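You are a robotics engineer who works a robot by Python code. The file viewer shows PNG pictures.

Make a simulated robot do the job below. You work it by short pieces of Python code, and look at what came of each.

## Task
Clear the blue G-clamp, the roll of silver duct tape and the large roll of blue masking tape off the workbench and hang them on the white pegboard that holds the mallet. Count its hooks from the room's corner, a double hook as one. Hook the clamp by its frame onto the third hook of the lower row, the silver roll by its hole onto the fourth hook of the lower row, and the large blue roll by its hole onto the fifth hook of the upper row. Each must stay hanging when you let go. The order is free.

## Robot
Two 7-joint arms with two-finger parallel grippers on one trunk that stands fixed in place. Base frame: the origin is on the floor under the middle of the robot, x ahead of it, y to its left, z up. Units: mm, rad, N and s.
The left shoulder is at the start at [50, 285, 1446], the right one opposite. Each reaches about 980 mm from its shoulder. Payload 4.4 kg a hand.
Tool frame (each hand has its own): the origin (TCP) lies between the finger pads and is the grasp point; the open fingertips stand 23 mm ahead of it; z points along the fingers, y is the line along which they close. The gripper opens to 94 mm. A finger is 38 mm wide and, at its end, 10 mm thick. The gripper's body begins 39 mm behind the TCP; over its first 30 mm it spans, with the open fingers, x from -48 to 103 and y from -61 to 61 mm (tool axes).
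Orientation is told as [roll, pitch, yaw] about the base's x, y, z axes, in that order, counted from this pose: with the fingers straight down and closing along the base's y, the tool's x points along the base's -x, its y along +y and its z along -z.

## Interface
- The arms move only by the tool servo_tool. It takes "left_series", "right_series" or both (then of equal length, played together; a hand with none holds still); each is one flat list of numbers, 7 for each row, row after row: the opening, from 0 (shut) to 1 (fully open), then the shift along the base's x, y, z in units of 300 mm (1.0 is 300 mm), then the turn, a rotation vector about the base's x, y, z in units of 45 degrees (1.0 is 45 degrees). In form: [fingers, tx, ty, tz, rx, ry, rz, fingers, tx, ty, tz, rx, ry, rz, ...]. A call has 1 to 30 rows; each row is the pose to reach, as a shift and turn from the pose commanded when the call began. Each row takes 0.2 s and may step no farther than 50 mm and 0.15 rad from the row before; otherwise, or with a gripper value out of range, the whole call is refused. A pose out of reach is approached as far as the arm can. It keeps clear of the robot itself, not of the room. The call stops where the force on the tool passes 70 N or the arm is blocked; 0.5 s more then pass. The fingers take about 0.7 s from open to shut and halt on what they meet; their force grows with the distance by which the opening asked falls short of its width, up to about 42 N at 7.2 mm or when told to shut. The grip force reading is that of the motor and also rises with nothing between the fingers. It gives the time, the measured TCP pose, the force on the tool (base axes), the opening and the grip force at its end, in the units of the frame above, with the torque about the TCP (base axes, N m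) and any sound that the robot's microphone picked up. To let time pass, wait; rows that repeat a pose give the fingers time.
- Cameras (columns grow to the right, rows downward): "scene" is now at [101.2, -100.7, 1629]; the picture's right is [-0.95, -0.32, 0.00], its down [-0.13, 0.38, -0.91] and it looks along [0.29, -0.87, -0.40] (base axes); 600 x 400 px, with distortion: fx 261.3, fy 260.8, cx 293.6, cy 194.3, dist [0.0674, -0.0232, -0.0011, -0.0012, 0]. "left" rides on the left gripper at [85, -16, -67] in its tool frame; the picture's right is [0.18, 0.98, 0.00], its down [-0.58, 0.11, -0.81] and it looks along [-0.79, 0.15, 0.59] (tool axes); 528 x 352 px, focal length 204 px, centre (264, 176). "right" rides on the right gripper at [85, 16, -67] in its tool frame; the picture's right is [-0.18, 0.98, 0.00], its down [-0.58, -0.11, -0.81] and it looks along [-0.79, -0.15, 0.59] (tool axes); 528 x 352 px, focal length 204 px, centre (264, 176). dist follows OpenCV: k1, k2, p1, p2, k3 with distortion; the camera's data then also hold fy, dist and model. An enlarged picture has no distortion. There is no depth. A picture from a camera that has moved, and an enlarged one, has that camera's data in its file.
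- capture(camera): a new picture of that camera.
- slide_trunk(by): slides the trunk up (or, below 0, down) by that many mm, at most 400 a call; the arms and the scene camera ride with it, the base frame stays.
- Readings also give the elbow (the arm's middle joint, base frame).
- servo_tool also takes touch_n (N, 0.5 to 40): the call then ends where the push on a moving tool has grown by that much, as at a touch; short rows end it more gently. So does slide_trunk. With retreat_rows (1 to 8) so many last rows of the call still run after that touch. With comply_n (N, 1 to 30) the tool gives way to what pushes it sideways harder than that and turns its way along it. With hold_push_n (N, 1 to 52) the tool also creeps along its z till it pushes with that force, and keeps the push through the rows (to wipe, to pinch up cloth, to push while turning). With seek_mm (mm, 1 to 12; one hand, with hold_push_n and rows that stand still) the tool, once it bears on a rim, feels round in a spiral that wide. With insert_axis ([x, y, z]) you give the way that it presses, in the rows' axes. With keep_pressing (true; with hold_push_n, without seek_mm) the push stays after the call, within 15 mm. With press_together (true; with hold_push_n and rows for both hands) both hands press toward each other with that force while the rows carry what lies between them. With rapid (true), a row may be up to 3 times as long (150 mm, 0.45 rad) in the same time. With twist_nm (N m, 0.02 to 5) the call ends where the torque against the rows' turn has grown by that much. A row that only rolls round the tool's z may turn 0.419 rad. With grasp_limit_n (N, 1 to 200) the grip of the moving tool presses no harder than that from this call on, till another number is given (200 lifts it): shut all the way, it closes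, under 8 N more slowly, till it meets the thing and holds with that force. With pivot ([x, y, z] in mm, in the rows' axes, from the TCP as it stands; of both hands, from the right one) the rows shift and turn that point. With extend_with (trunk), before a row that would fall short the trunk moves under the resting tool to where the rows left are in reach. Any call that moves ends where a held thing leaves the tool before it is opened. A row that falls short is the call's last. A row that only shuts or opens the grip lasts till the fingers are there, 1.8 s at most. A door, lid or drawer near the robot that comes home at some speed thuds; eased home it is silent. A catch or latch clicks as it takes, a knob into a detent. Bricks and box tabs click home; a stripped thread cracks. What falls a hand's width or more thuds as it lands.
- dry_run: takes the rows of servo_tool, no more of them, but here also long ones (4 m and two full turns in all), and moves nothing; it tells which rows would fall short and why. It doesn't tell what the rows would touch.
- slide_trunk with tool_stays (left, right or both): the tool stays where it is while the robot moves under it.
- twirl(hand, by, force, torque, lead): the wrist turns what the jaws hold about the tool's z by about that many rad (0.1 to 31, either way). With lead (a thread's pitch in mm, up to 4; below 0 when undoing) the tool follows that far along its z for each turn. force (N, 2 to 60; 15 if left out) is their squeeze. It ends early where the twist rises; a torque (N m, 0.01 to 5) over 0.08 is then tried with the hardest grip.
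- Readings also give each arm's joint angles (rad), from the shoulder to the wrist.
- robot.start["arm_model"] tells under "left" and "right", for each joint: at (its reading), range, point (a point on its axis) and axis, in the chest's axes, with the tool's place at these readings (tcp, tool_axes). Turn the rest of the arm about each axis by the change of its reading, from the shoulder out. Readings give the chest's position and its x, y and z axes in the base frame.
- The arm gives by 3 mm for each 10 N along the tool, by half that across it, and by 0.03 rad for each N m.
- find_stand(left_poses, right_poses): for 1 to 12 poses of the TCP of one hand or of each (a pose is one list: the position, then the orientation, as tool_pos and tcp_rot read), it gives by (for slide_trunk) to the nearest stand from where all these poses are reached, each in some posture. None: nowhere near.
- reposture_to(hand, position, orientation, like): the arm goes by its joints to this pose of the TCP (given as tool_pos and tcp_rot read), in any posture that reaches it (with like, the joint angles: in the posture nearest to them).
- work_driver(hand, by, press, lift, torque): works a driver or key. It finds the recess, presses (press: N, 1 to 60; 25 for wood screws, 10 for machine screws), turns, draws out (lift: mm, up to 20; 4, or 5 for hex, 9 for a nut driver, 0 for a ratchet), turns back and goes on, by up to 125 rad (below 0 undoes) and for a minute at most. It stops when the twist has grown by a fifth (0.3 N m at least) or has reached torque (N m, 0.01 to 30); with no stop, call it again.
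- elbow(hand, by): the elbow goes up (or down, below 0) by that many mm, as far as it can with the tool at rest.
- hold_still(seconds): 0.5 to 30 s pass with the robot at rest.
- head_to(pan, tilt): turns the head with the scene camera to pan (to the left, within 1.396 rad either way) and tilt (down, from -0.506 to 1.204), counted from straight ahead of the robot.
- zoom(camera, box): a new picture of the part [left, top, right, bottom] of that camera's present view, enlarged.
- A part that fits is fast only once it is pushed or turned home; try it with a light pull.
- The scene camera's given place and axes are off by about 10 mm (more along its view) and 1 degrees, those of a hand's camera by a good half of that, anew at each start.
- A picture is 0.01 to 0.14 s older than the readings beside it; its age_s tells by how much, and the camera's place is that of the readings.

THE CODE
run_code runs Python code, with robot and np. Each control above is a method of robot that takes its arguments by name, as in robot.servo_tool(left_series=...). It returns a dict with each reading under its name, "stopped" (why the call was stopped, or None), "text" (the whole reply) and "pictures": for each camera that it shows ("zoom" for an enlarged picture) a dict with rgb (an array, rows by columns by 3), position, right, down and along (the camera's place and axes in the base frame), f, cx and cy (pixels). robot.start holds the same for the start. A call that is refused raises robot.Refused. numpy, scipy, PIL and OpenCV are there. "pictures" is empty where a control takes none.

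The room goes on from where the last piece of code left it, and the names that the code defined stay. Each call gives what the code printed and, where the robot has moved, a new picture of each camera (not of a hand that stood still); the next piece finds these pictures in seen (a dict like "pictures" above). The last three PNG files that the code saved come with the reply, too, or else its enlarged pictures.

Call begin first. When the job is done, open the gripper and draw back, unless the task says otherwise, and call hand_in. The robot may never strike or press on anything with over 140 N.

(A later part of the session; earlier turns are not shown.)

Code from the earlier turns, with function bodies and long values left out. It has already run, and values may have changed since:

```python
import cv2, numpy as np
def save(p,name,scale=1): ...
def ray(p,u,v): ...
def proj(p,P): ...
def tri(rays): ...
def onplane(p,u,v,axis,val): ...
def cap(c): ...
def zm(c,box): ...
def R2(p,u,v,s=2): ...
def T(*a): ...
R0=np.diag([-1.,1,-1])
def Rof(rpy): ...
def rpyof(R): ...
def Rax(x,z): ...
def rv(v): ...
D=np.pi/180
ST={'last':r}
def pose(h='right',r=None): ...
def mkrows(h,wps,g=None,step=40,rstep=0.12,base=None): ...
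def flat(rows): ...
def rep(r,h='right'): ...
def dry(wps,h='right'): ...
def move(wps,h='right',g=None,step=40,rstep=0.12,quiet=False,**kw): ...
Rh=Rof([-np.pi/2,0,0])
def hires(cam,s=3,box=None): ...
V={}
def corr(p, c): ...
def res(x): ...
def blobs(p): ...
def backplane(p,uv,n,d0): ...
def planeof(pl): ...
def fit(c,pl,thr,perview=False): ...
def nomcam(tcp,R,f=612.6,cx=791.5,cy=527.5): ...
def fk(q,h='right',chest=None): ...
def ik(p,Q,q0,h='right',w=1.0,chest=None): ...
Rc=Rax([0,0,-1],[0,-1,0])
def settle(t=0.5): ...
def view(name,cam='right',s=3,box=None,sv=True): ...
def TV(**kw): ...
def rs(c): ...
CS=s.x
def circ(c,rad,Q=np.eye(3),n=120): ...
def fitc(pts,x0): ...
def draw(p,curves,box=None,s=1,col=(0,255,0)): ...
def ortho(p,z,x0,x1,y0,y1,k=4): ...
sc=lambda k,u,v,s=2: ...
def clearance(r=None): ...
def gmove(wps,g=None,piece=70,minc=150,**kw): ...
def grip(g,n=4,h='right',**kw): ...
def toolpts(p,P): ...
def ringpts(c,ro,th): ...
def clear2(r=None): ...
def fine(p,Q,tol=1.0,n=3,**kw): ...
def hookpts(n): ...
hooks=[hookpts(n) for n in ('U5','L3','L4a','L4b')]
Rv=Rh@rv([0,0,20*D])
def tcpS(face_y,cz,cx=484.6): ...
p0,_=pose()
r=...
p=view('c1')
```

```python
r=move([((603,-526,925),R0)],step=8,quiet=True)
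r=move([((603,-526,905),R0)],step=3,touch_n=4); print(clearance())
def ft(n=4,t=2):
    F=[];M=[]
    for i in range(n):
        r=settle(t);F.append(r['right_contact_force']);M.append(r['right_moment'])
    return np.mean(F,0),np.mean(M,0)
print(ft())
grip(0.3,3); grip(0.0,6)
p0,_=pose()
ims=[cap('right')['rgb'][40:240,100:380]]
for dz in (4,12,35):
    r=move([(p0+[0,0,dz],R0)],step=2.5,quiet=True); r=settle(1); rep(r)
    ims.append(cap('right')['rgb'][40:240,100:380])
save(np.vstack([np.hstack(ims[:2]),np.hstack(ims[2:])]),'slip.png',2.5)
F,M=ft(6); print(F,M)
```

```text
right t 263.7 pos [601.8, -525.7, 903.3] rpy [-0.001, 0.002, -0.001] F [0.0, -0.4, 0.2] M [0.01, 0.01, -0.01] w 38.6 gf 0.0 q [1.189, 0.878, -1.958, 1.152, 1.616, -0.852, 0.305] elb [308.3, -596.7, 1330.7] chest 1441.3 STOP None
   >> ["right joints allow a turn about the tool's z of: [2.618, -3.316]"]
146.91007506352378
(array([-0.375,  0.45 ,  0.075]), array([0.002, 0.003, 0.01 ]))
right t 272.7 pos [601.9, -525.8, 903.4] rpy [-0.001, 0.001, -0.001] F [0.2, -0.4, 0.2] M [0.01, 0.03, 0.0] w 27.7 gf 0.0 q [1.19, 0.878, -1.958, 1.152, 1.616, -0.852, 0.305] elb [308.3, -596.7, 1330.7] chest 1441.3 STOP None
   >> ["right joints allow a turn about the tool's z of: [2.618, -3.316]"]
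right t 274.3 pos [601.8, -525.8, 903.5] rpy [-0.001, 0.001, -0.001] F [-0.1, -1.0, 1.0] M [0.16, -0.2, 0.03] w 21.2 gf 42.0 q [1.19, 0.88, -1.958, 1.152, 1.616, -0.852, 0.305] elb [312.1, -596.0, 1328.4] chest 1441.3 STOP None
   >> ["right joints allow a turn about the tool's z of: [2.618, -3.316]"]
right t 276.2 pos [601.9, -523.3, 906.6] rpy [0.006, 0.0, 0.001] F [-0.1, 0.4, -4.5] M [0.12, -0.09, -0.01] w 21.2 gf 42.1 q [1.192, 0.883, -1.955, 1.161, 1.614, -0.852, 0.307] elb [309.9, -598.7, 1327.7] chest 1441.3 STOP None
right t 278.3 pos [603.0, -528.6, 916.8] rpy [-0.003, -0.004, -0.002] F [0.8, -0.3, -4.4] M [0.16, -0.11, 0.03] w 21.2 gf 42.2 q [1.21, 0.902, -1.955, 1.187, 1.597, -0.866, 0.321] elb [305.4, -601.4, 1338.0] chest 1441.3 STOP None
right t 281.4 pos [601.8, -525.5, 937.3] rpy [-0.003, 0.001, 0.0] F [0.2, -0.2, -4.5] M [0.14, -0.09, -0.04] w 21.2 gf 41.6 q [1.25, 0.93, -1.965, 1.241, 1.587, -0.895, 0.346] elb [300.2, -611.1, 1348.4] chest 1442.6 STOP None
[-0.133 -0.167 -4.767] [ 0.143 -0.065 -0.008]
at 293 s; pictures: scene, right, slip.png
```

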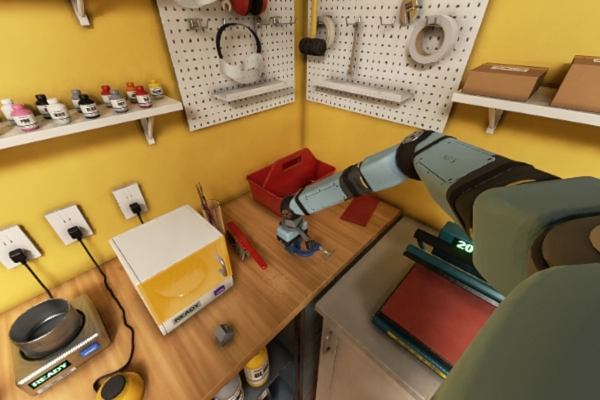

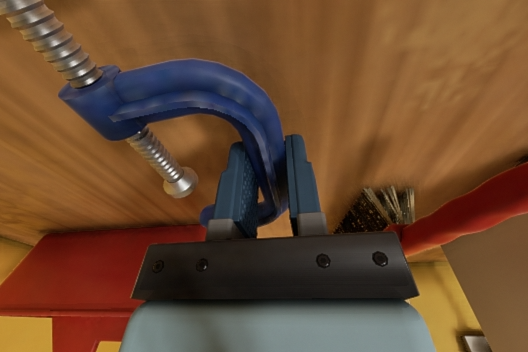

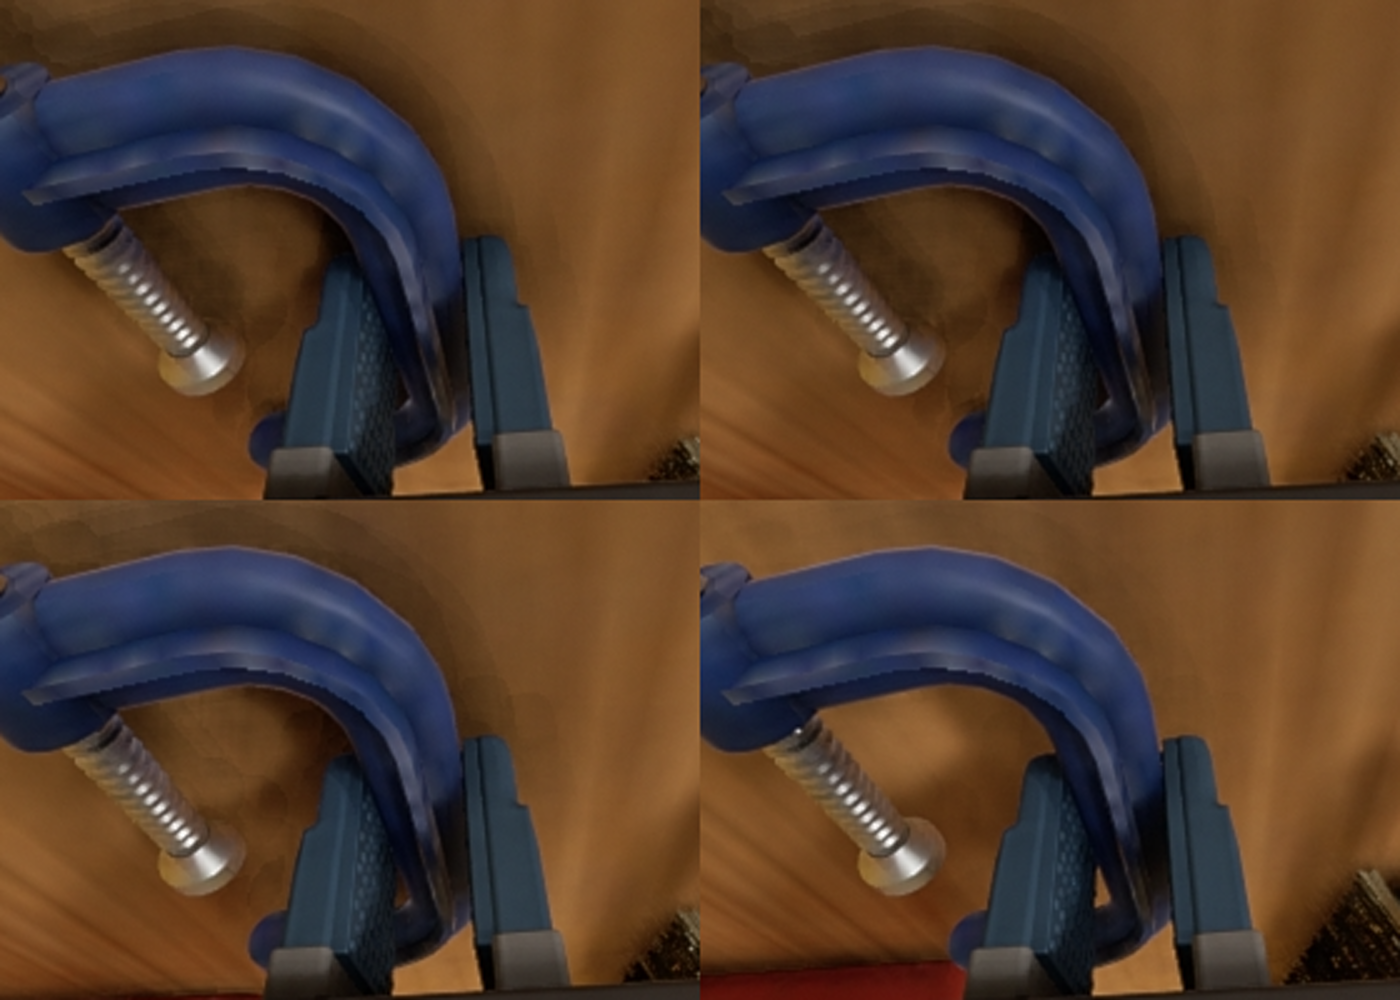

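```python
a=np.linspace(0,np.pi/2,8)
inner=np.vstack([np.linspace([-55,-46,10],[-55,-26,11],6),np.stack([-40-15*np.cos(a),-26+15*np.sin(a),0*a+11.5],1),np.linspace([-40,-11,12],[31,-11,12],15),np.stack([31+15*np.sin(a),-26+15*np.cos(a),0*a+11.5],1),np.linspace([46,-26,11],[46,-45,10],6)])
screw=np.linspace([-8,-57.5,9],[114,-57.5,9],25)
Rk=Rc@rv([0,0,7*D])
def tcpC(hk,y,Q=None):
    Q=Rk if Q is None else Q
    P=np.array([636.7,0,1552.5])-Q@np.array([hk[0],hk[1],0]); P[1]=y; return P
print(tcpC((-28,-36),-850),tcpC((-51.5,-22),-964))
ims=[]
gmove([((600,-560,1100),R0)],step=15,minc=130); ims.append(cap('right')['rgb'][0:240,20:380])
gmove([((610,-680,1250),Rof([-0.6,0,0]))],step=15,rstep=0.08,minc=130); ims.append(cap('right')['rgb'][0:240,20:380])
robot.head_to(pan=-0.95,tilt=0.2)
gmove([((640,-760,1420),Rh@rv([0,0,0.7]))],step=15,rstep=0.08,minc=130); ims.append(cap('right')['rgb'][0:240,20:380])
gmove([(tcpC((-28,-36),-850),Rk)],step=15,rstep=0.08,minc=130); ims.append(cap('right')['rgb'][0:240,20:380])
save(np.vstack([np.hstack(ims[:2]),np.hstack(ims[2:])]),'slip.png',2)
p=view('k0'); save(draw(p,hooks+[toolpts(p,inner),toolpts(p,screw)]),'k0.png')
print(ft(6))
```

```text
[ 675.844 -850.    1529.096] [ 664.812 -964.    1504.065]
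   [600.7, -537.7, 990.9] elb [284.1, -628.1, 1377.1] clear 179 w 21.2
   [598.7, -547.2, 1047.0] elb [264.7, -645.9, 1400.3] clear 199 w 21.2
   [601.7, -561.5, 1101.3] elb [244.7, -655.9, 1422.5] clear 220 w 21.2
right t 297.7 pos [602.0, -559.2, 1098.8] rpy [0.003, 0.002, 0.008] F [-0.9, 0.2, -4.8] M [0.14, -0.07, 0.01] w 21.2 gf 41.8 q [1.487, 1.129, -1.899, 1.443, 1.587, -1.164, 0.309] elb [250.4, -655.4, 1419.3] chest 1443.1 STOP None
   [601.7, -600.5, 1150.5] elb [236.0, -662.5, 1438.9] clear 244 w 21.2
   [609.5, -638.0, 1201.3] elb [233.7, -664.5, 1458.2] clear 268 w 21.2
   [610.5, -680.8, 1247.5] elb [228.4, -666.2, 1469.5] clear 283 w 21.2
right t 303.2 pos [610.3, -680.3, 1247.7] rpy [-0.594, 0.001, 0.0] F [-0.6, -0.6, -4.3] M [0.15, -0.07, 0.0] w 21.2 gf 41.7 q [1.787, 1.175, -2.007, 1.452, 1.108, -1.52, 0.326] elb [228.4, -666.2, 1469.5] chest 1439.5 STOP None
   [619.0, -706.6, 1306.7] elb [222.3, -666.4, 1483.6] clear 296 w 21.2
   [630.1, -732.4, 1363.2] elb [232.7, -659.0, 1490.9] clear 304 w 21.2
   [642.5, -762.5, 1418.8] elb [254.7, -644.5, 1501.7] clear 311 w 21.2
right t 309.1 pos [642.3, -762.8, 1418.5] rpy [-1.571, -0.7, -0.002] F [0.0, 0.6, -4.8] M [0.05, -0.17, 0.04] w 21.2 gf 41.6 q [1.918, 1.086, -2.145, 1.332, 0.26, -1.747, 0.92] elb [250.4, -650.3, 1499.7] chest 1439.1 STOP None
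   [651.8, -790.7, 1454.3] elb [252.9, -646.0, 1504.2] clear 313 w 21.2
   [666.0, -821.7, 1492.3] elb [264.8, -639.9, 1504.5] clear 317 w 21.2
   [674.8, -848.1, 1530.0] elb [279.5, -631.7, 1510.7] clear 320 w 21.2
right t 313.7 pos [675.0, -847.9, 1529.7] rpy [1.581, -1.445, 3.127] F [0.4, -0.3, -5.6] M [0.07, -0.11, 0.02] w 21.2 gf 41.9 q [1.916, 1.009, -1.951, 0.948, 0.199, -1.482, 1.66] elb [276.7, -630.1, 1509.5] chest 1437.3 STOP None
(array([ 0.017, -0.25 , -5.033]), array([ 0.072, -0.133, -0.008]))
at 326 s; pictures: scene, right, slip.png, k0.png
```

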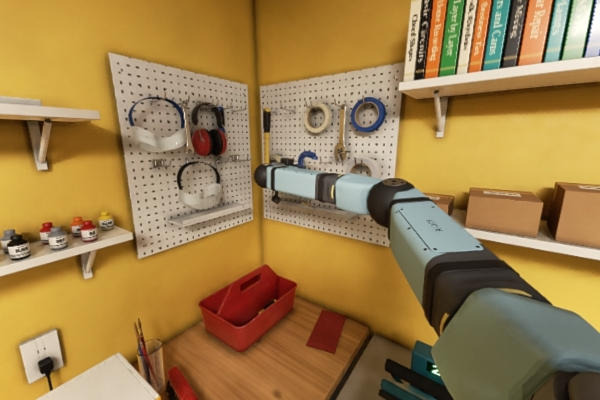

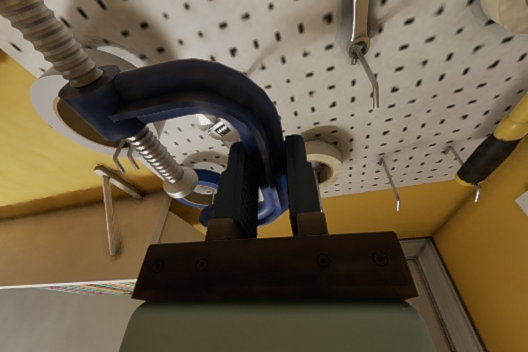

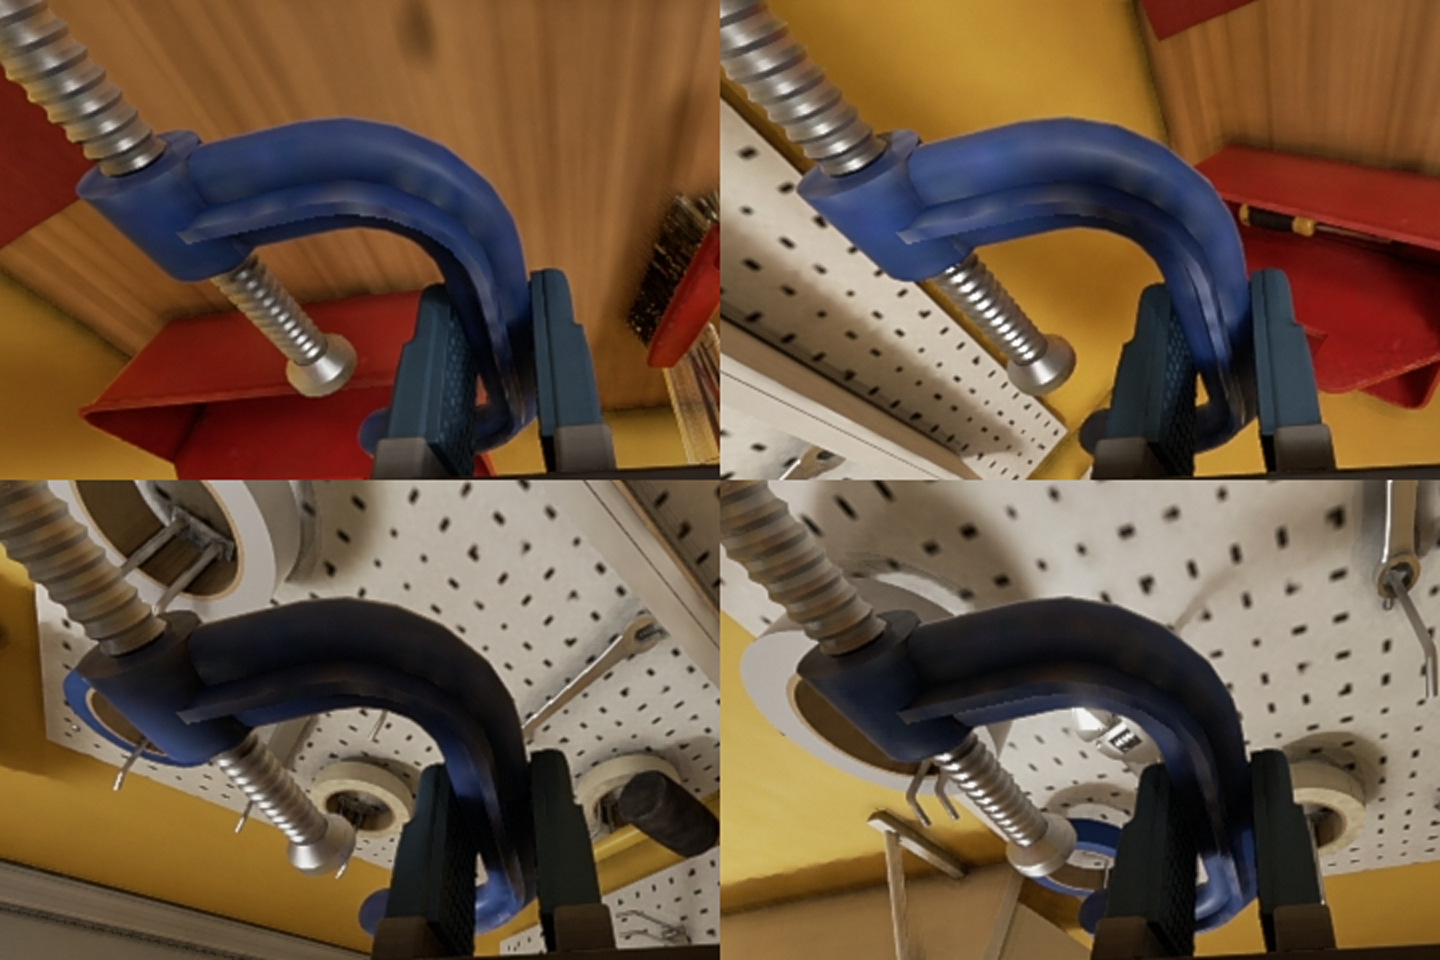

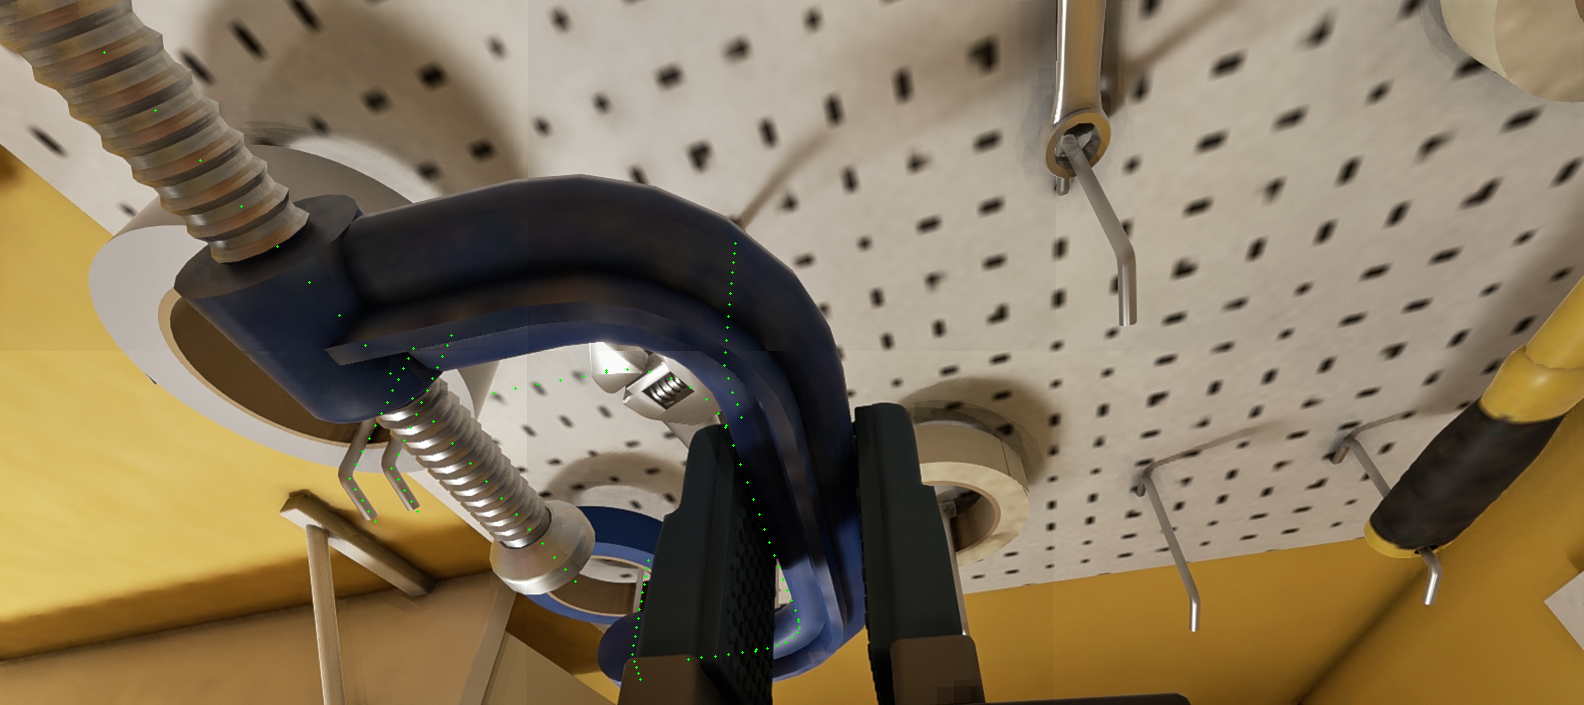

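```python
dry([(tcpC((-28,-36),-900),Rk),(tcpC((-28,-36),-960),Rk),(tcpC((-45,-24),-962),Rk),(tcpC((-55,-22),-962),Rk)])
qn=np.array(ST['last']['right_joint angles'])
for yw in (0,4,7):
    Q=rv([0,0,yw*D])@Rk
    for hk in ((-28,-36),(-51.5,-22)):
        P=np.array([636.7,-975,1552.5])-Q@np.array([*hk,13]); q,e=ik(P,Q,qn); print(yw,P.round(),q.round(2),round(e,2))
```

```text
4 every row is in reach
0 [ 676. -962. 1529.] [ 1.79  0.84 -1.91  0.34  0.26 -1.06  1.61] 0.02
0 [ 665. -962. 1504.] [ 1.79  0.93 -1.94  0.51  0.24 -1.13  1.66] 0.01
4 [ 675. -959. 1529.] [ 1.83  0.92 -1.93  0.51  0.24 -1.06  1.62] 0.01
4 [ 664. -960. 1504.] [ 1.82  0.99 -1.95  0.62  0.22 -1.11  1.67] 0.01
7 [ 674. -957. 1529.] [ 1.85  0.97 -1.94  0.59  0.23 -1.05  1.62] 0.01
7 [ 663. -959. 1504.] [ 1.84  1.03 -1.95  0.68  0.21 -1.08  1.67] 0.0
at 326 s; pictures: scene
```

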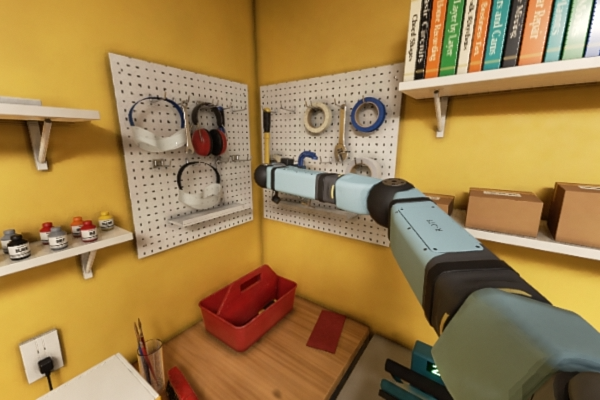

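```python
Rk=rv([0,0,2*D])@Rc@rv([0,0,7*D])
def tcpC(hk,y): return np.array([636.7,y,1552.5])-Rk@np.array([hk[0],hk[1],13])
fine(tcpC((-28,-36),-905),Rk,step=12)
r=move([(tcpC((-28,-36),-974),Rk)],step=4,touch_n=4); print(clear2())
p=view('k1'); save(draw(p,hooks),'k1.png')
def szoom(P,half=30,name='sz.png'):
    c_=corr(cap('scene'),CS); u,v=proj(c_,np.array(P,float)); z=zm('scene',[u-half*1.5,v-half,u+half*1.5,v+half]); save(z,name,2); return corr(z,CS)
szoom((637,-975,1540),35);
```

```text
right t 330.4 pos [674.3, -890.8, 1529.7] rpy [1.619, -1.452, 3.133] F [0.8, -0.2, -3.3] M [0.08, -0.1, 0.01] w 21.2 gf 42.2 q [1.888, 1.009, -1.927, 0.834, 0.187, -1.33, 1.641] elb [279.7, -629.7, 1505.3] chest 1437.3 STOP None
clear 316 189
right t 334.5 pos [675.4, -959.9, 1528.9] rpy [1.575, -1.445, -3.114] F [-0.6, -0.8, -4.0] M [0.07, -0.13, 0.01] w 21.2 gf 41.9 q [1.803, 0.888, -1.897, 0.436, 0.23, -1.072, 1.618] elb [323.6, -598.5, 1498.9] chest 1440.7 STOP None
   >> ["right joints allow a turn about the tool's z of: [1.396, -4.712]"]
198
at 335 s; pictures: scene, right, k1.png, sz.png
```

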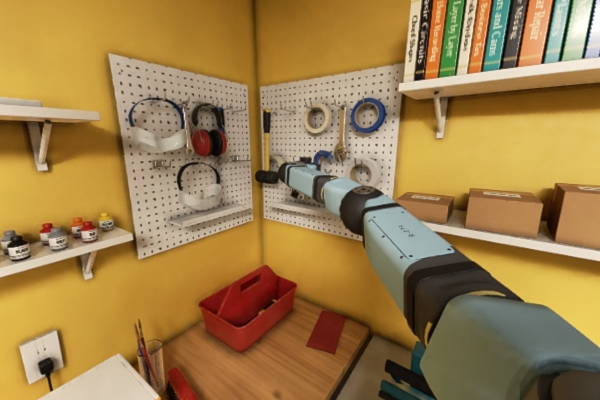

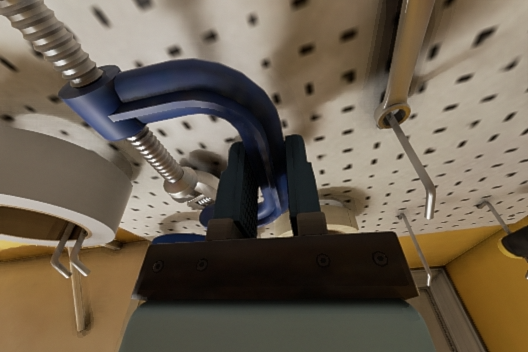

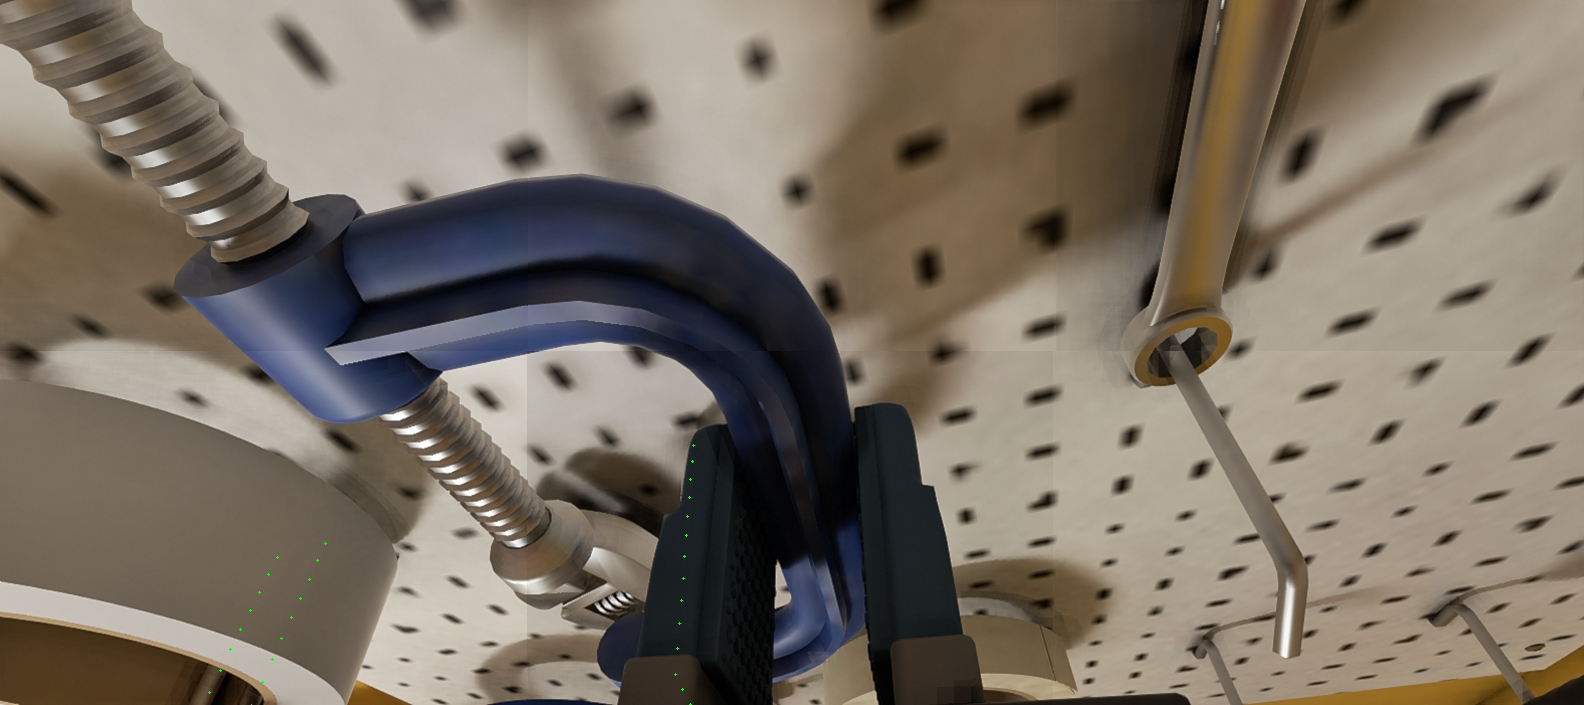

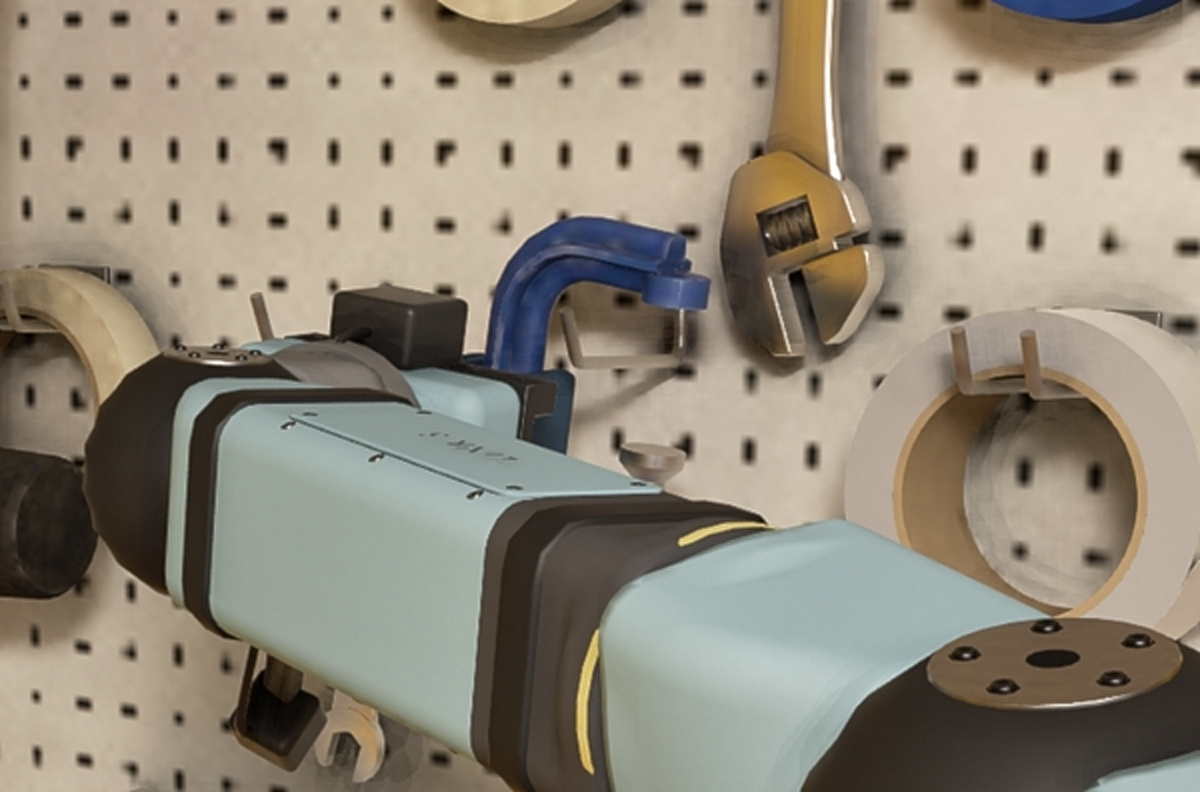

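```python
r=move([(tcpC((-43,-25),-977),Rk)],step=3,touch_n=4)
assert not r['stopped']
fine(tcpC((-44,-23.5),-977),Rk,step=3,touch_n=4)
pc,Qc=pose()
r=move([(pc-[0,0,14],Rk)],step=1.0,touch_n=3)
print(ft(2,1)); pc,Qc=pose(); print('hook in tool',Qc.T@(np.array([636.8,-976,1551.6])-pc))
szoom((637,-975,1550),22);
```

```text
right t 336.8 pos [667.4, -962.8, 1513.0] rpy [1.537, -1.447, -3.067] F [0.1, -0.1, -5.6] M [0.07, -0.16, 0.02] w 21.2 gf 42.4 q [1.799, 0.941, -1.894, 0.524, 0.215, -1.098, 1.641] elb [305.5, -611.9, 1491.2] chest 1440.7 STOP None
   >> ["right joints allow a turn about the tool's z of: [1.396, -4.712]"]
right t 340.7 pos [666.5, -963.2, 1511.8] rpy [1.57, -1.455, -3.109] F [0.3, 0.1, -3.9] M [0.05, -0.16, 0.0] w 21.2 gf 42.0 q [1.796, 0.946, -1.894, 0.527, 0.206, -1.105, 1.639] elb [304.8, -614.8, 1491.6] chest 1440.7 STOP None
clear 310 179
right t 342.8 pos [664.1, -963.5, 1506.4] rpy [1.552, -1.454, -3.085] F [2.4, -0.5, -1.5] M [0.03, -0.03, 0.0] w 21.2 gf 41.6 q [1.792, 0.963, -1.888, 0.557, 0.201, -1.108, 1.648] elb [301.7, -619.9, 1488.9] chest 1440.7 STOP stopped in row 8 (right hand): the force on the tool changed by as much as was asked; the commanded pose now lies on the row's line, as far along as the tool got
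   >> ["right joints allow a turn about the tool's z of: [1.396, -4.712]", "stopped in row 8 (right hand): the force on the tool changed by as much as was asked; the commanded pose now lies on the row's line, as far along as the tool got"]
(array([ 0.3 , -0.55, -2.15]), array([ 0.055, -0.035,  0.04 ]))
hook in tool [-48.054 -22.33   11.302]
at 345 s; pictures: scene, right, sz.png
```

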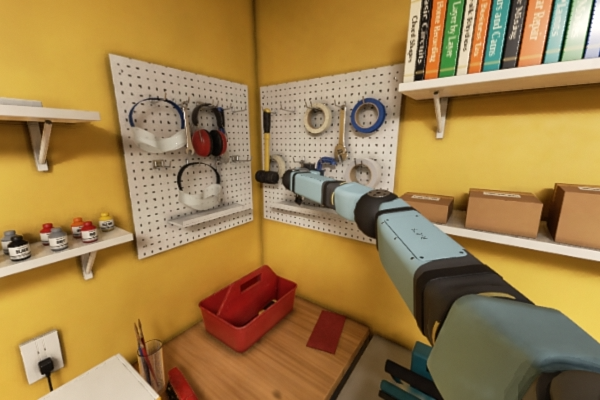

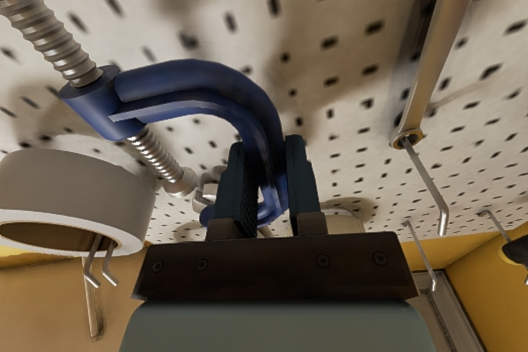

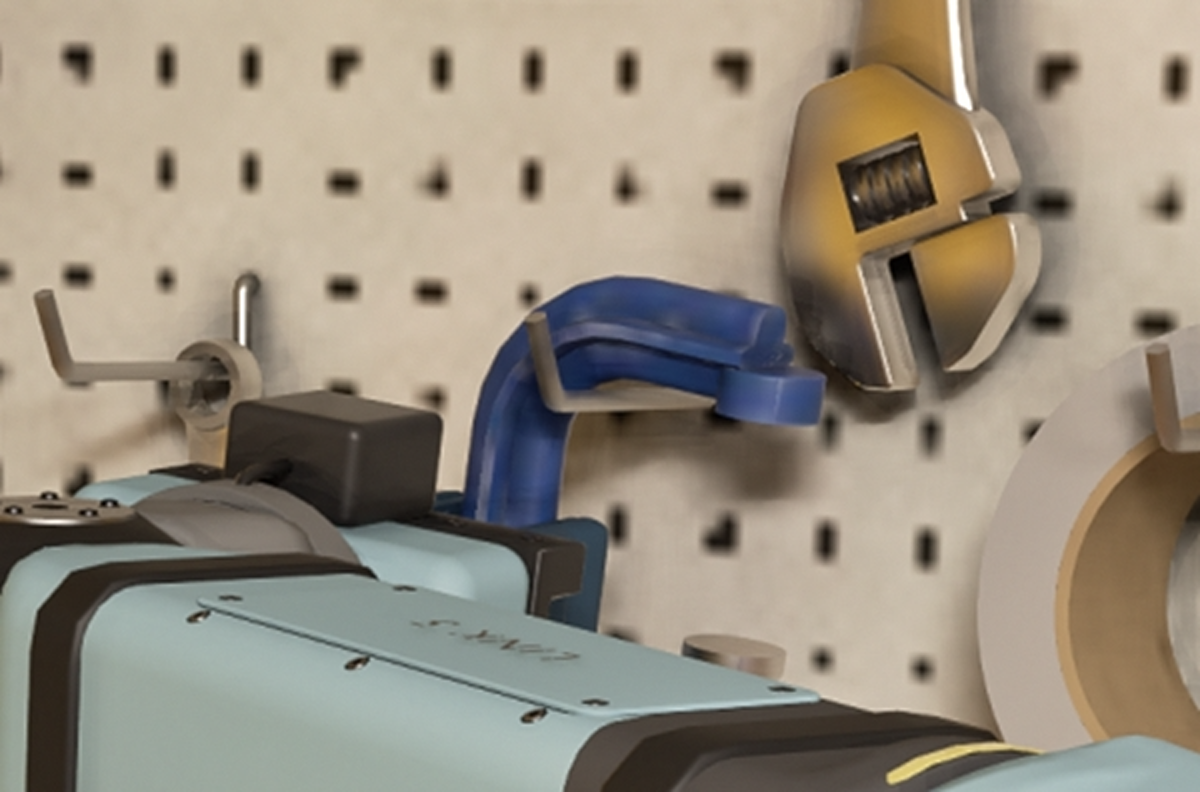

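```python
grip(0.27,6); print(ft(1,1))
grip(0.33,5); print(ft(1,1))
grip(0.40,5); print(ft(2,1.5))
view('k2'); szoom((637,-975,1550),22);
```

```text
right t 347.2 pos [664.4, -963.7, 1506.1] rpy [1.552, -1.454, -3.083] F [-0.6, 0.9, 1.1] M [0.0, 0.03, 0.04] w 25.2 gf 0.3 q [1.789, 0.96, -1.888, 0.548, 0.202, -1.103, 1.648] elb [303.2, -619.0, 1490.6] chest 1439.7 STOP None
   >> ["right joints allow a turn about the tool's z of: [1.396, -4.712]"]
(array([0. , 0.3, 0.2]), array([-0.02,  0.01,  0.03]))
right t 349.3 pos [663.9, -963.8, 1506.6] rpy [1.552, -1.454, -3.083] F [-0.5, 0.3, -0.3] M [-0.01, 0.02, -0.01] w 31.7 gf 0.2 q [1.791, 0.96, -1.887, 0.55, 0.201, -1.105, 1.648] elb [301.8, -618.4, 1488.4] chest 1439.7 STOP None
   >> ["right joints allow a turn about the tool's z of: [1.396, -4.712]"]
(array([-0.6,  0. , -0.2]), array([ 0.02,  0.01, -0.01]))
right t 351.7 pos [664.0, -963.7, 1506.6] rpy [1.552, -1.454, -3.083] F [-0.5, -0.2, -0.5] M [0.01, 0.03, 0.0] w 37.4 gf 0.2 q [1.791, 0.96, -1.887, 0.55, 0.201, -1.105, 1.648] elb [301.8, -618.4, 1488.4] chest 1439.7 STOP None
   >> ["right joints allow a turn about the tool's z of: [1.396, -4.712]"]
(array([ 0.15, -0.35,  0.2 ]), array([ 0.   , -0.005,  0.005]))
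at 355 s; pictures: scene, right, k2.png, sz.png
```

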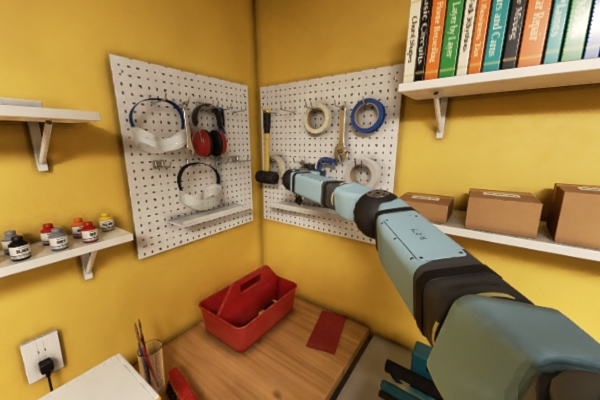

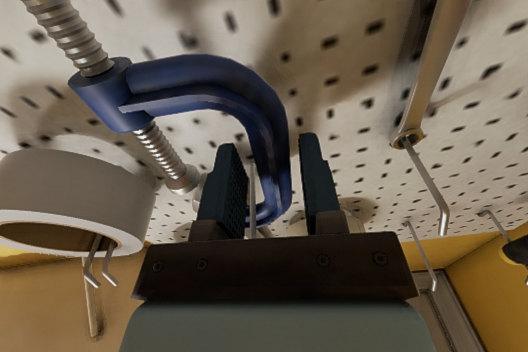

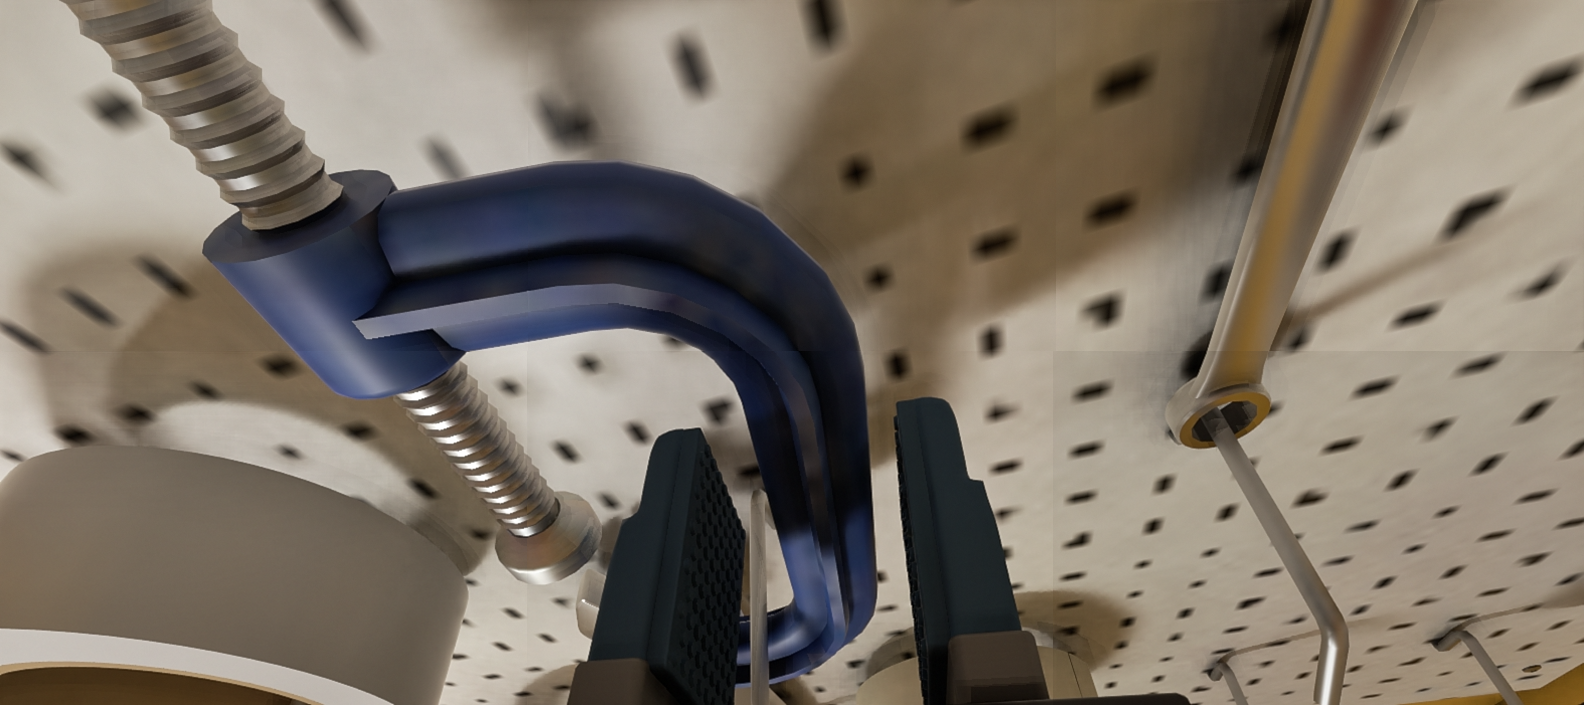

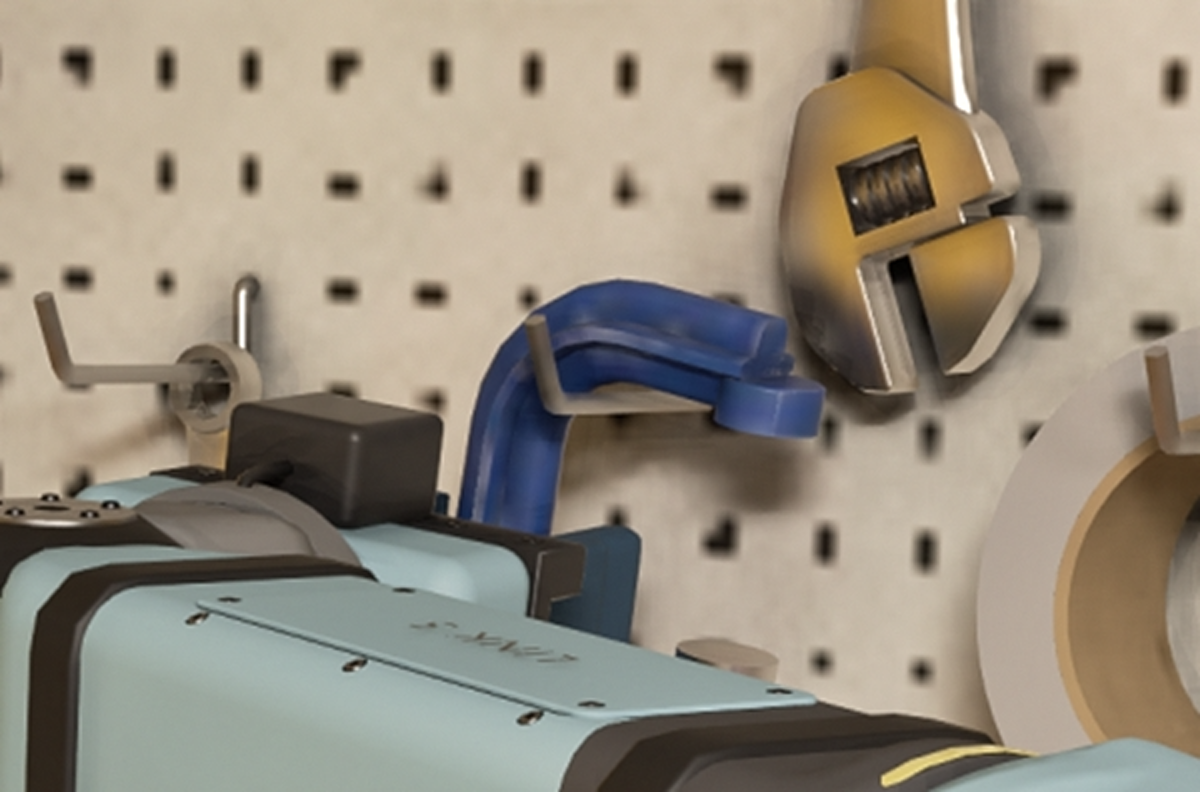

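```python
pc,Qc=pose()
r=move([(pc+[2,10,0],Qc),(pc+[1,55,0],Qc)],step=4,touch_n=3)
assert not r['stopped']
r=move([((640,-800,1510),Rc)],step=20)
view('k3')
a_=szoom((637,-975,1500),45,'sz0.png')
r=move([((600,-740,1380),Rh@rv([0,0,0.8]))],step=25)
a_=szoom((637,-975,1480),50,'sz0.png')
settle(20)
b_=szoom((637,-975,1480),50,'sz1.png')
```

```text
right t 358.6 pos [663.8, -908.3, 1507.0] rpy [1.552, -1.453, -3.083] F [0.1, 0.0, -0.3] M [0.0, 0.0, 0.0] w 37.4 gf 0.0 q [1.827, 1.04, -1.866, 0.831, 0.155, -1.304, 1.655] elb [271.9, -639.6, 1490.9] chest 1439.7 STOP None
   >> ["right joints allow a turn about the tool's z of: [1.396, -4.712]"]
right t 360.3 pos [639.5, -800.3, 1511.6] rpy [1.515, -1.568, -3.087] F [0.0, 0.2, -0.2] M [0.01, 0.04, 0.01] w 37.4 gf 0.0 q [1.913, 1.121, -1.909, 1.239, 0.147, -1.665, 1.553] elb [239.5, -655.3, 1499.6] chest 1438.3 STOP None
   >> ["right joints allow a turn about the tool's z of: [1.571, -4.712]"]
right t 362.5 pos [600.5, -738.2, 1377.1] rpy [-1.575, -0.792, 0.006] F [0.6, 0.7, 0.2] M [-0.01, -0.02, 0.05] w 37.4 gf 0.1 q [1.861, 1.176, -2.108, 1.508, 0.202, -1.841, 1.061] elb [221.6, -665.8, 1476.0] chest 1437.0 STOP None
   >> ["right joints allow a turn about the tool's z of: [2.094, -4.189]"]
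at 383 s; pictures: scene, right, k3.png, sz0.png, sz1.png
```

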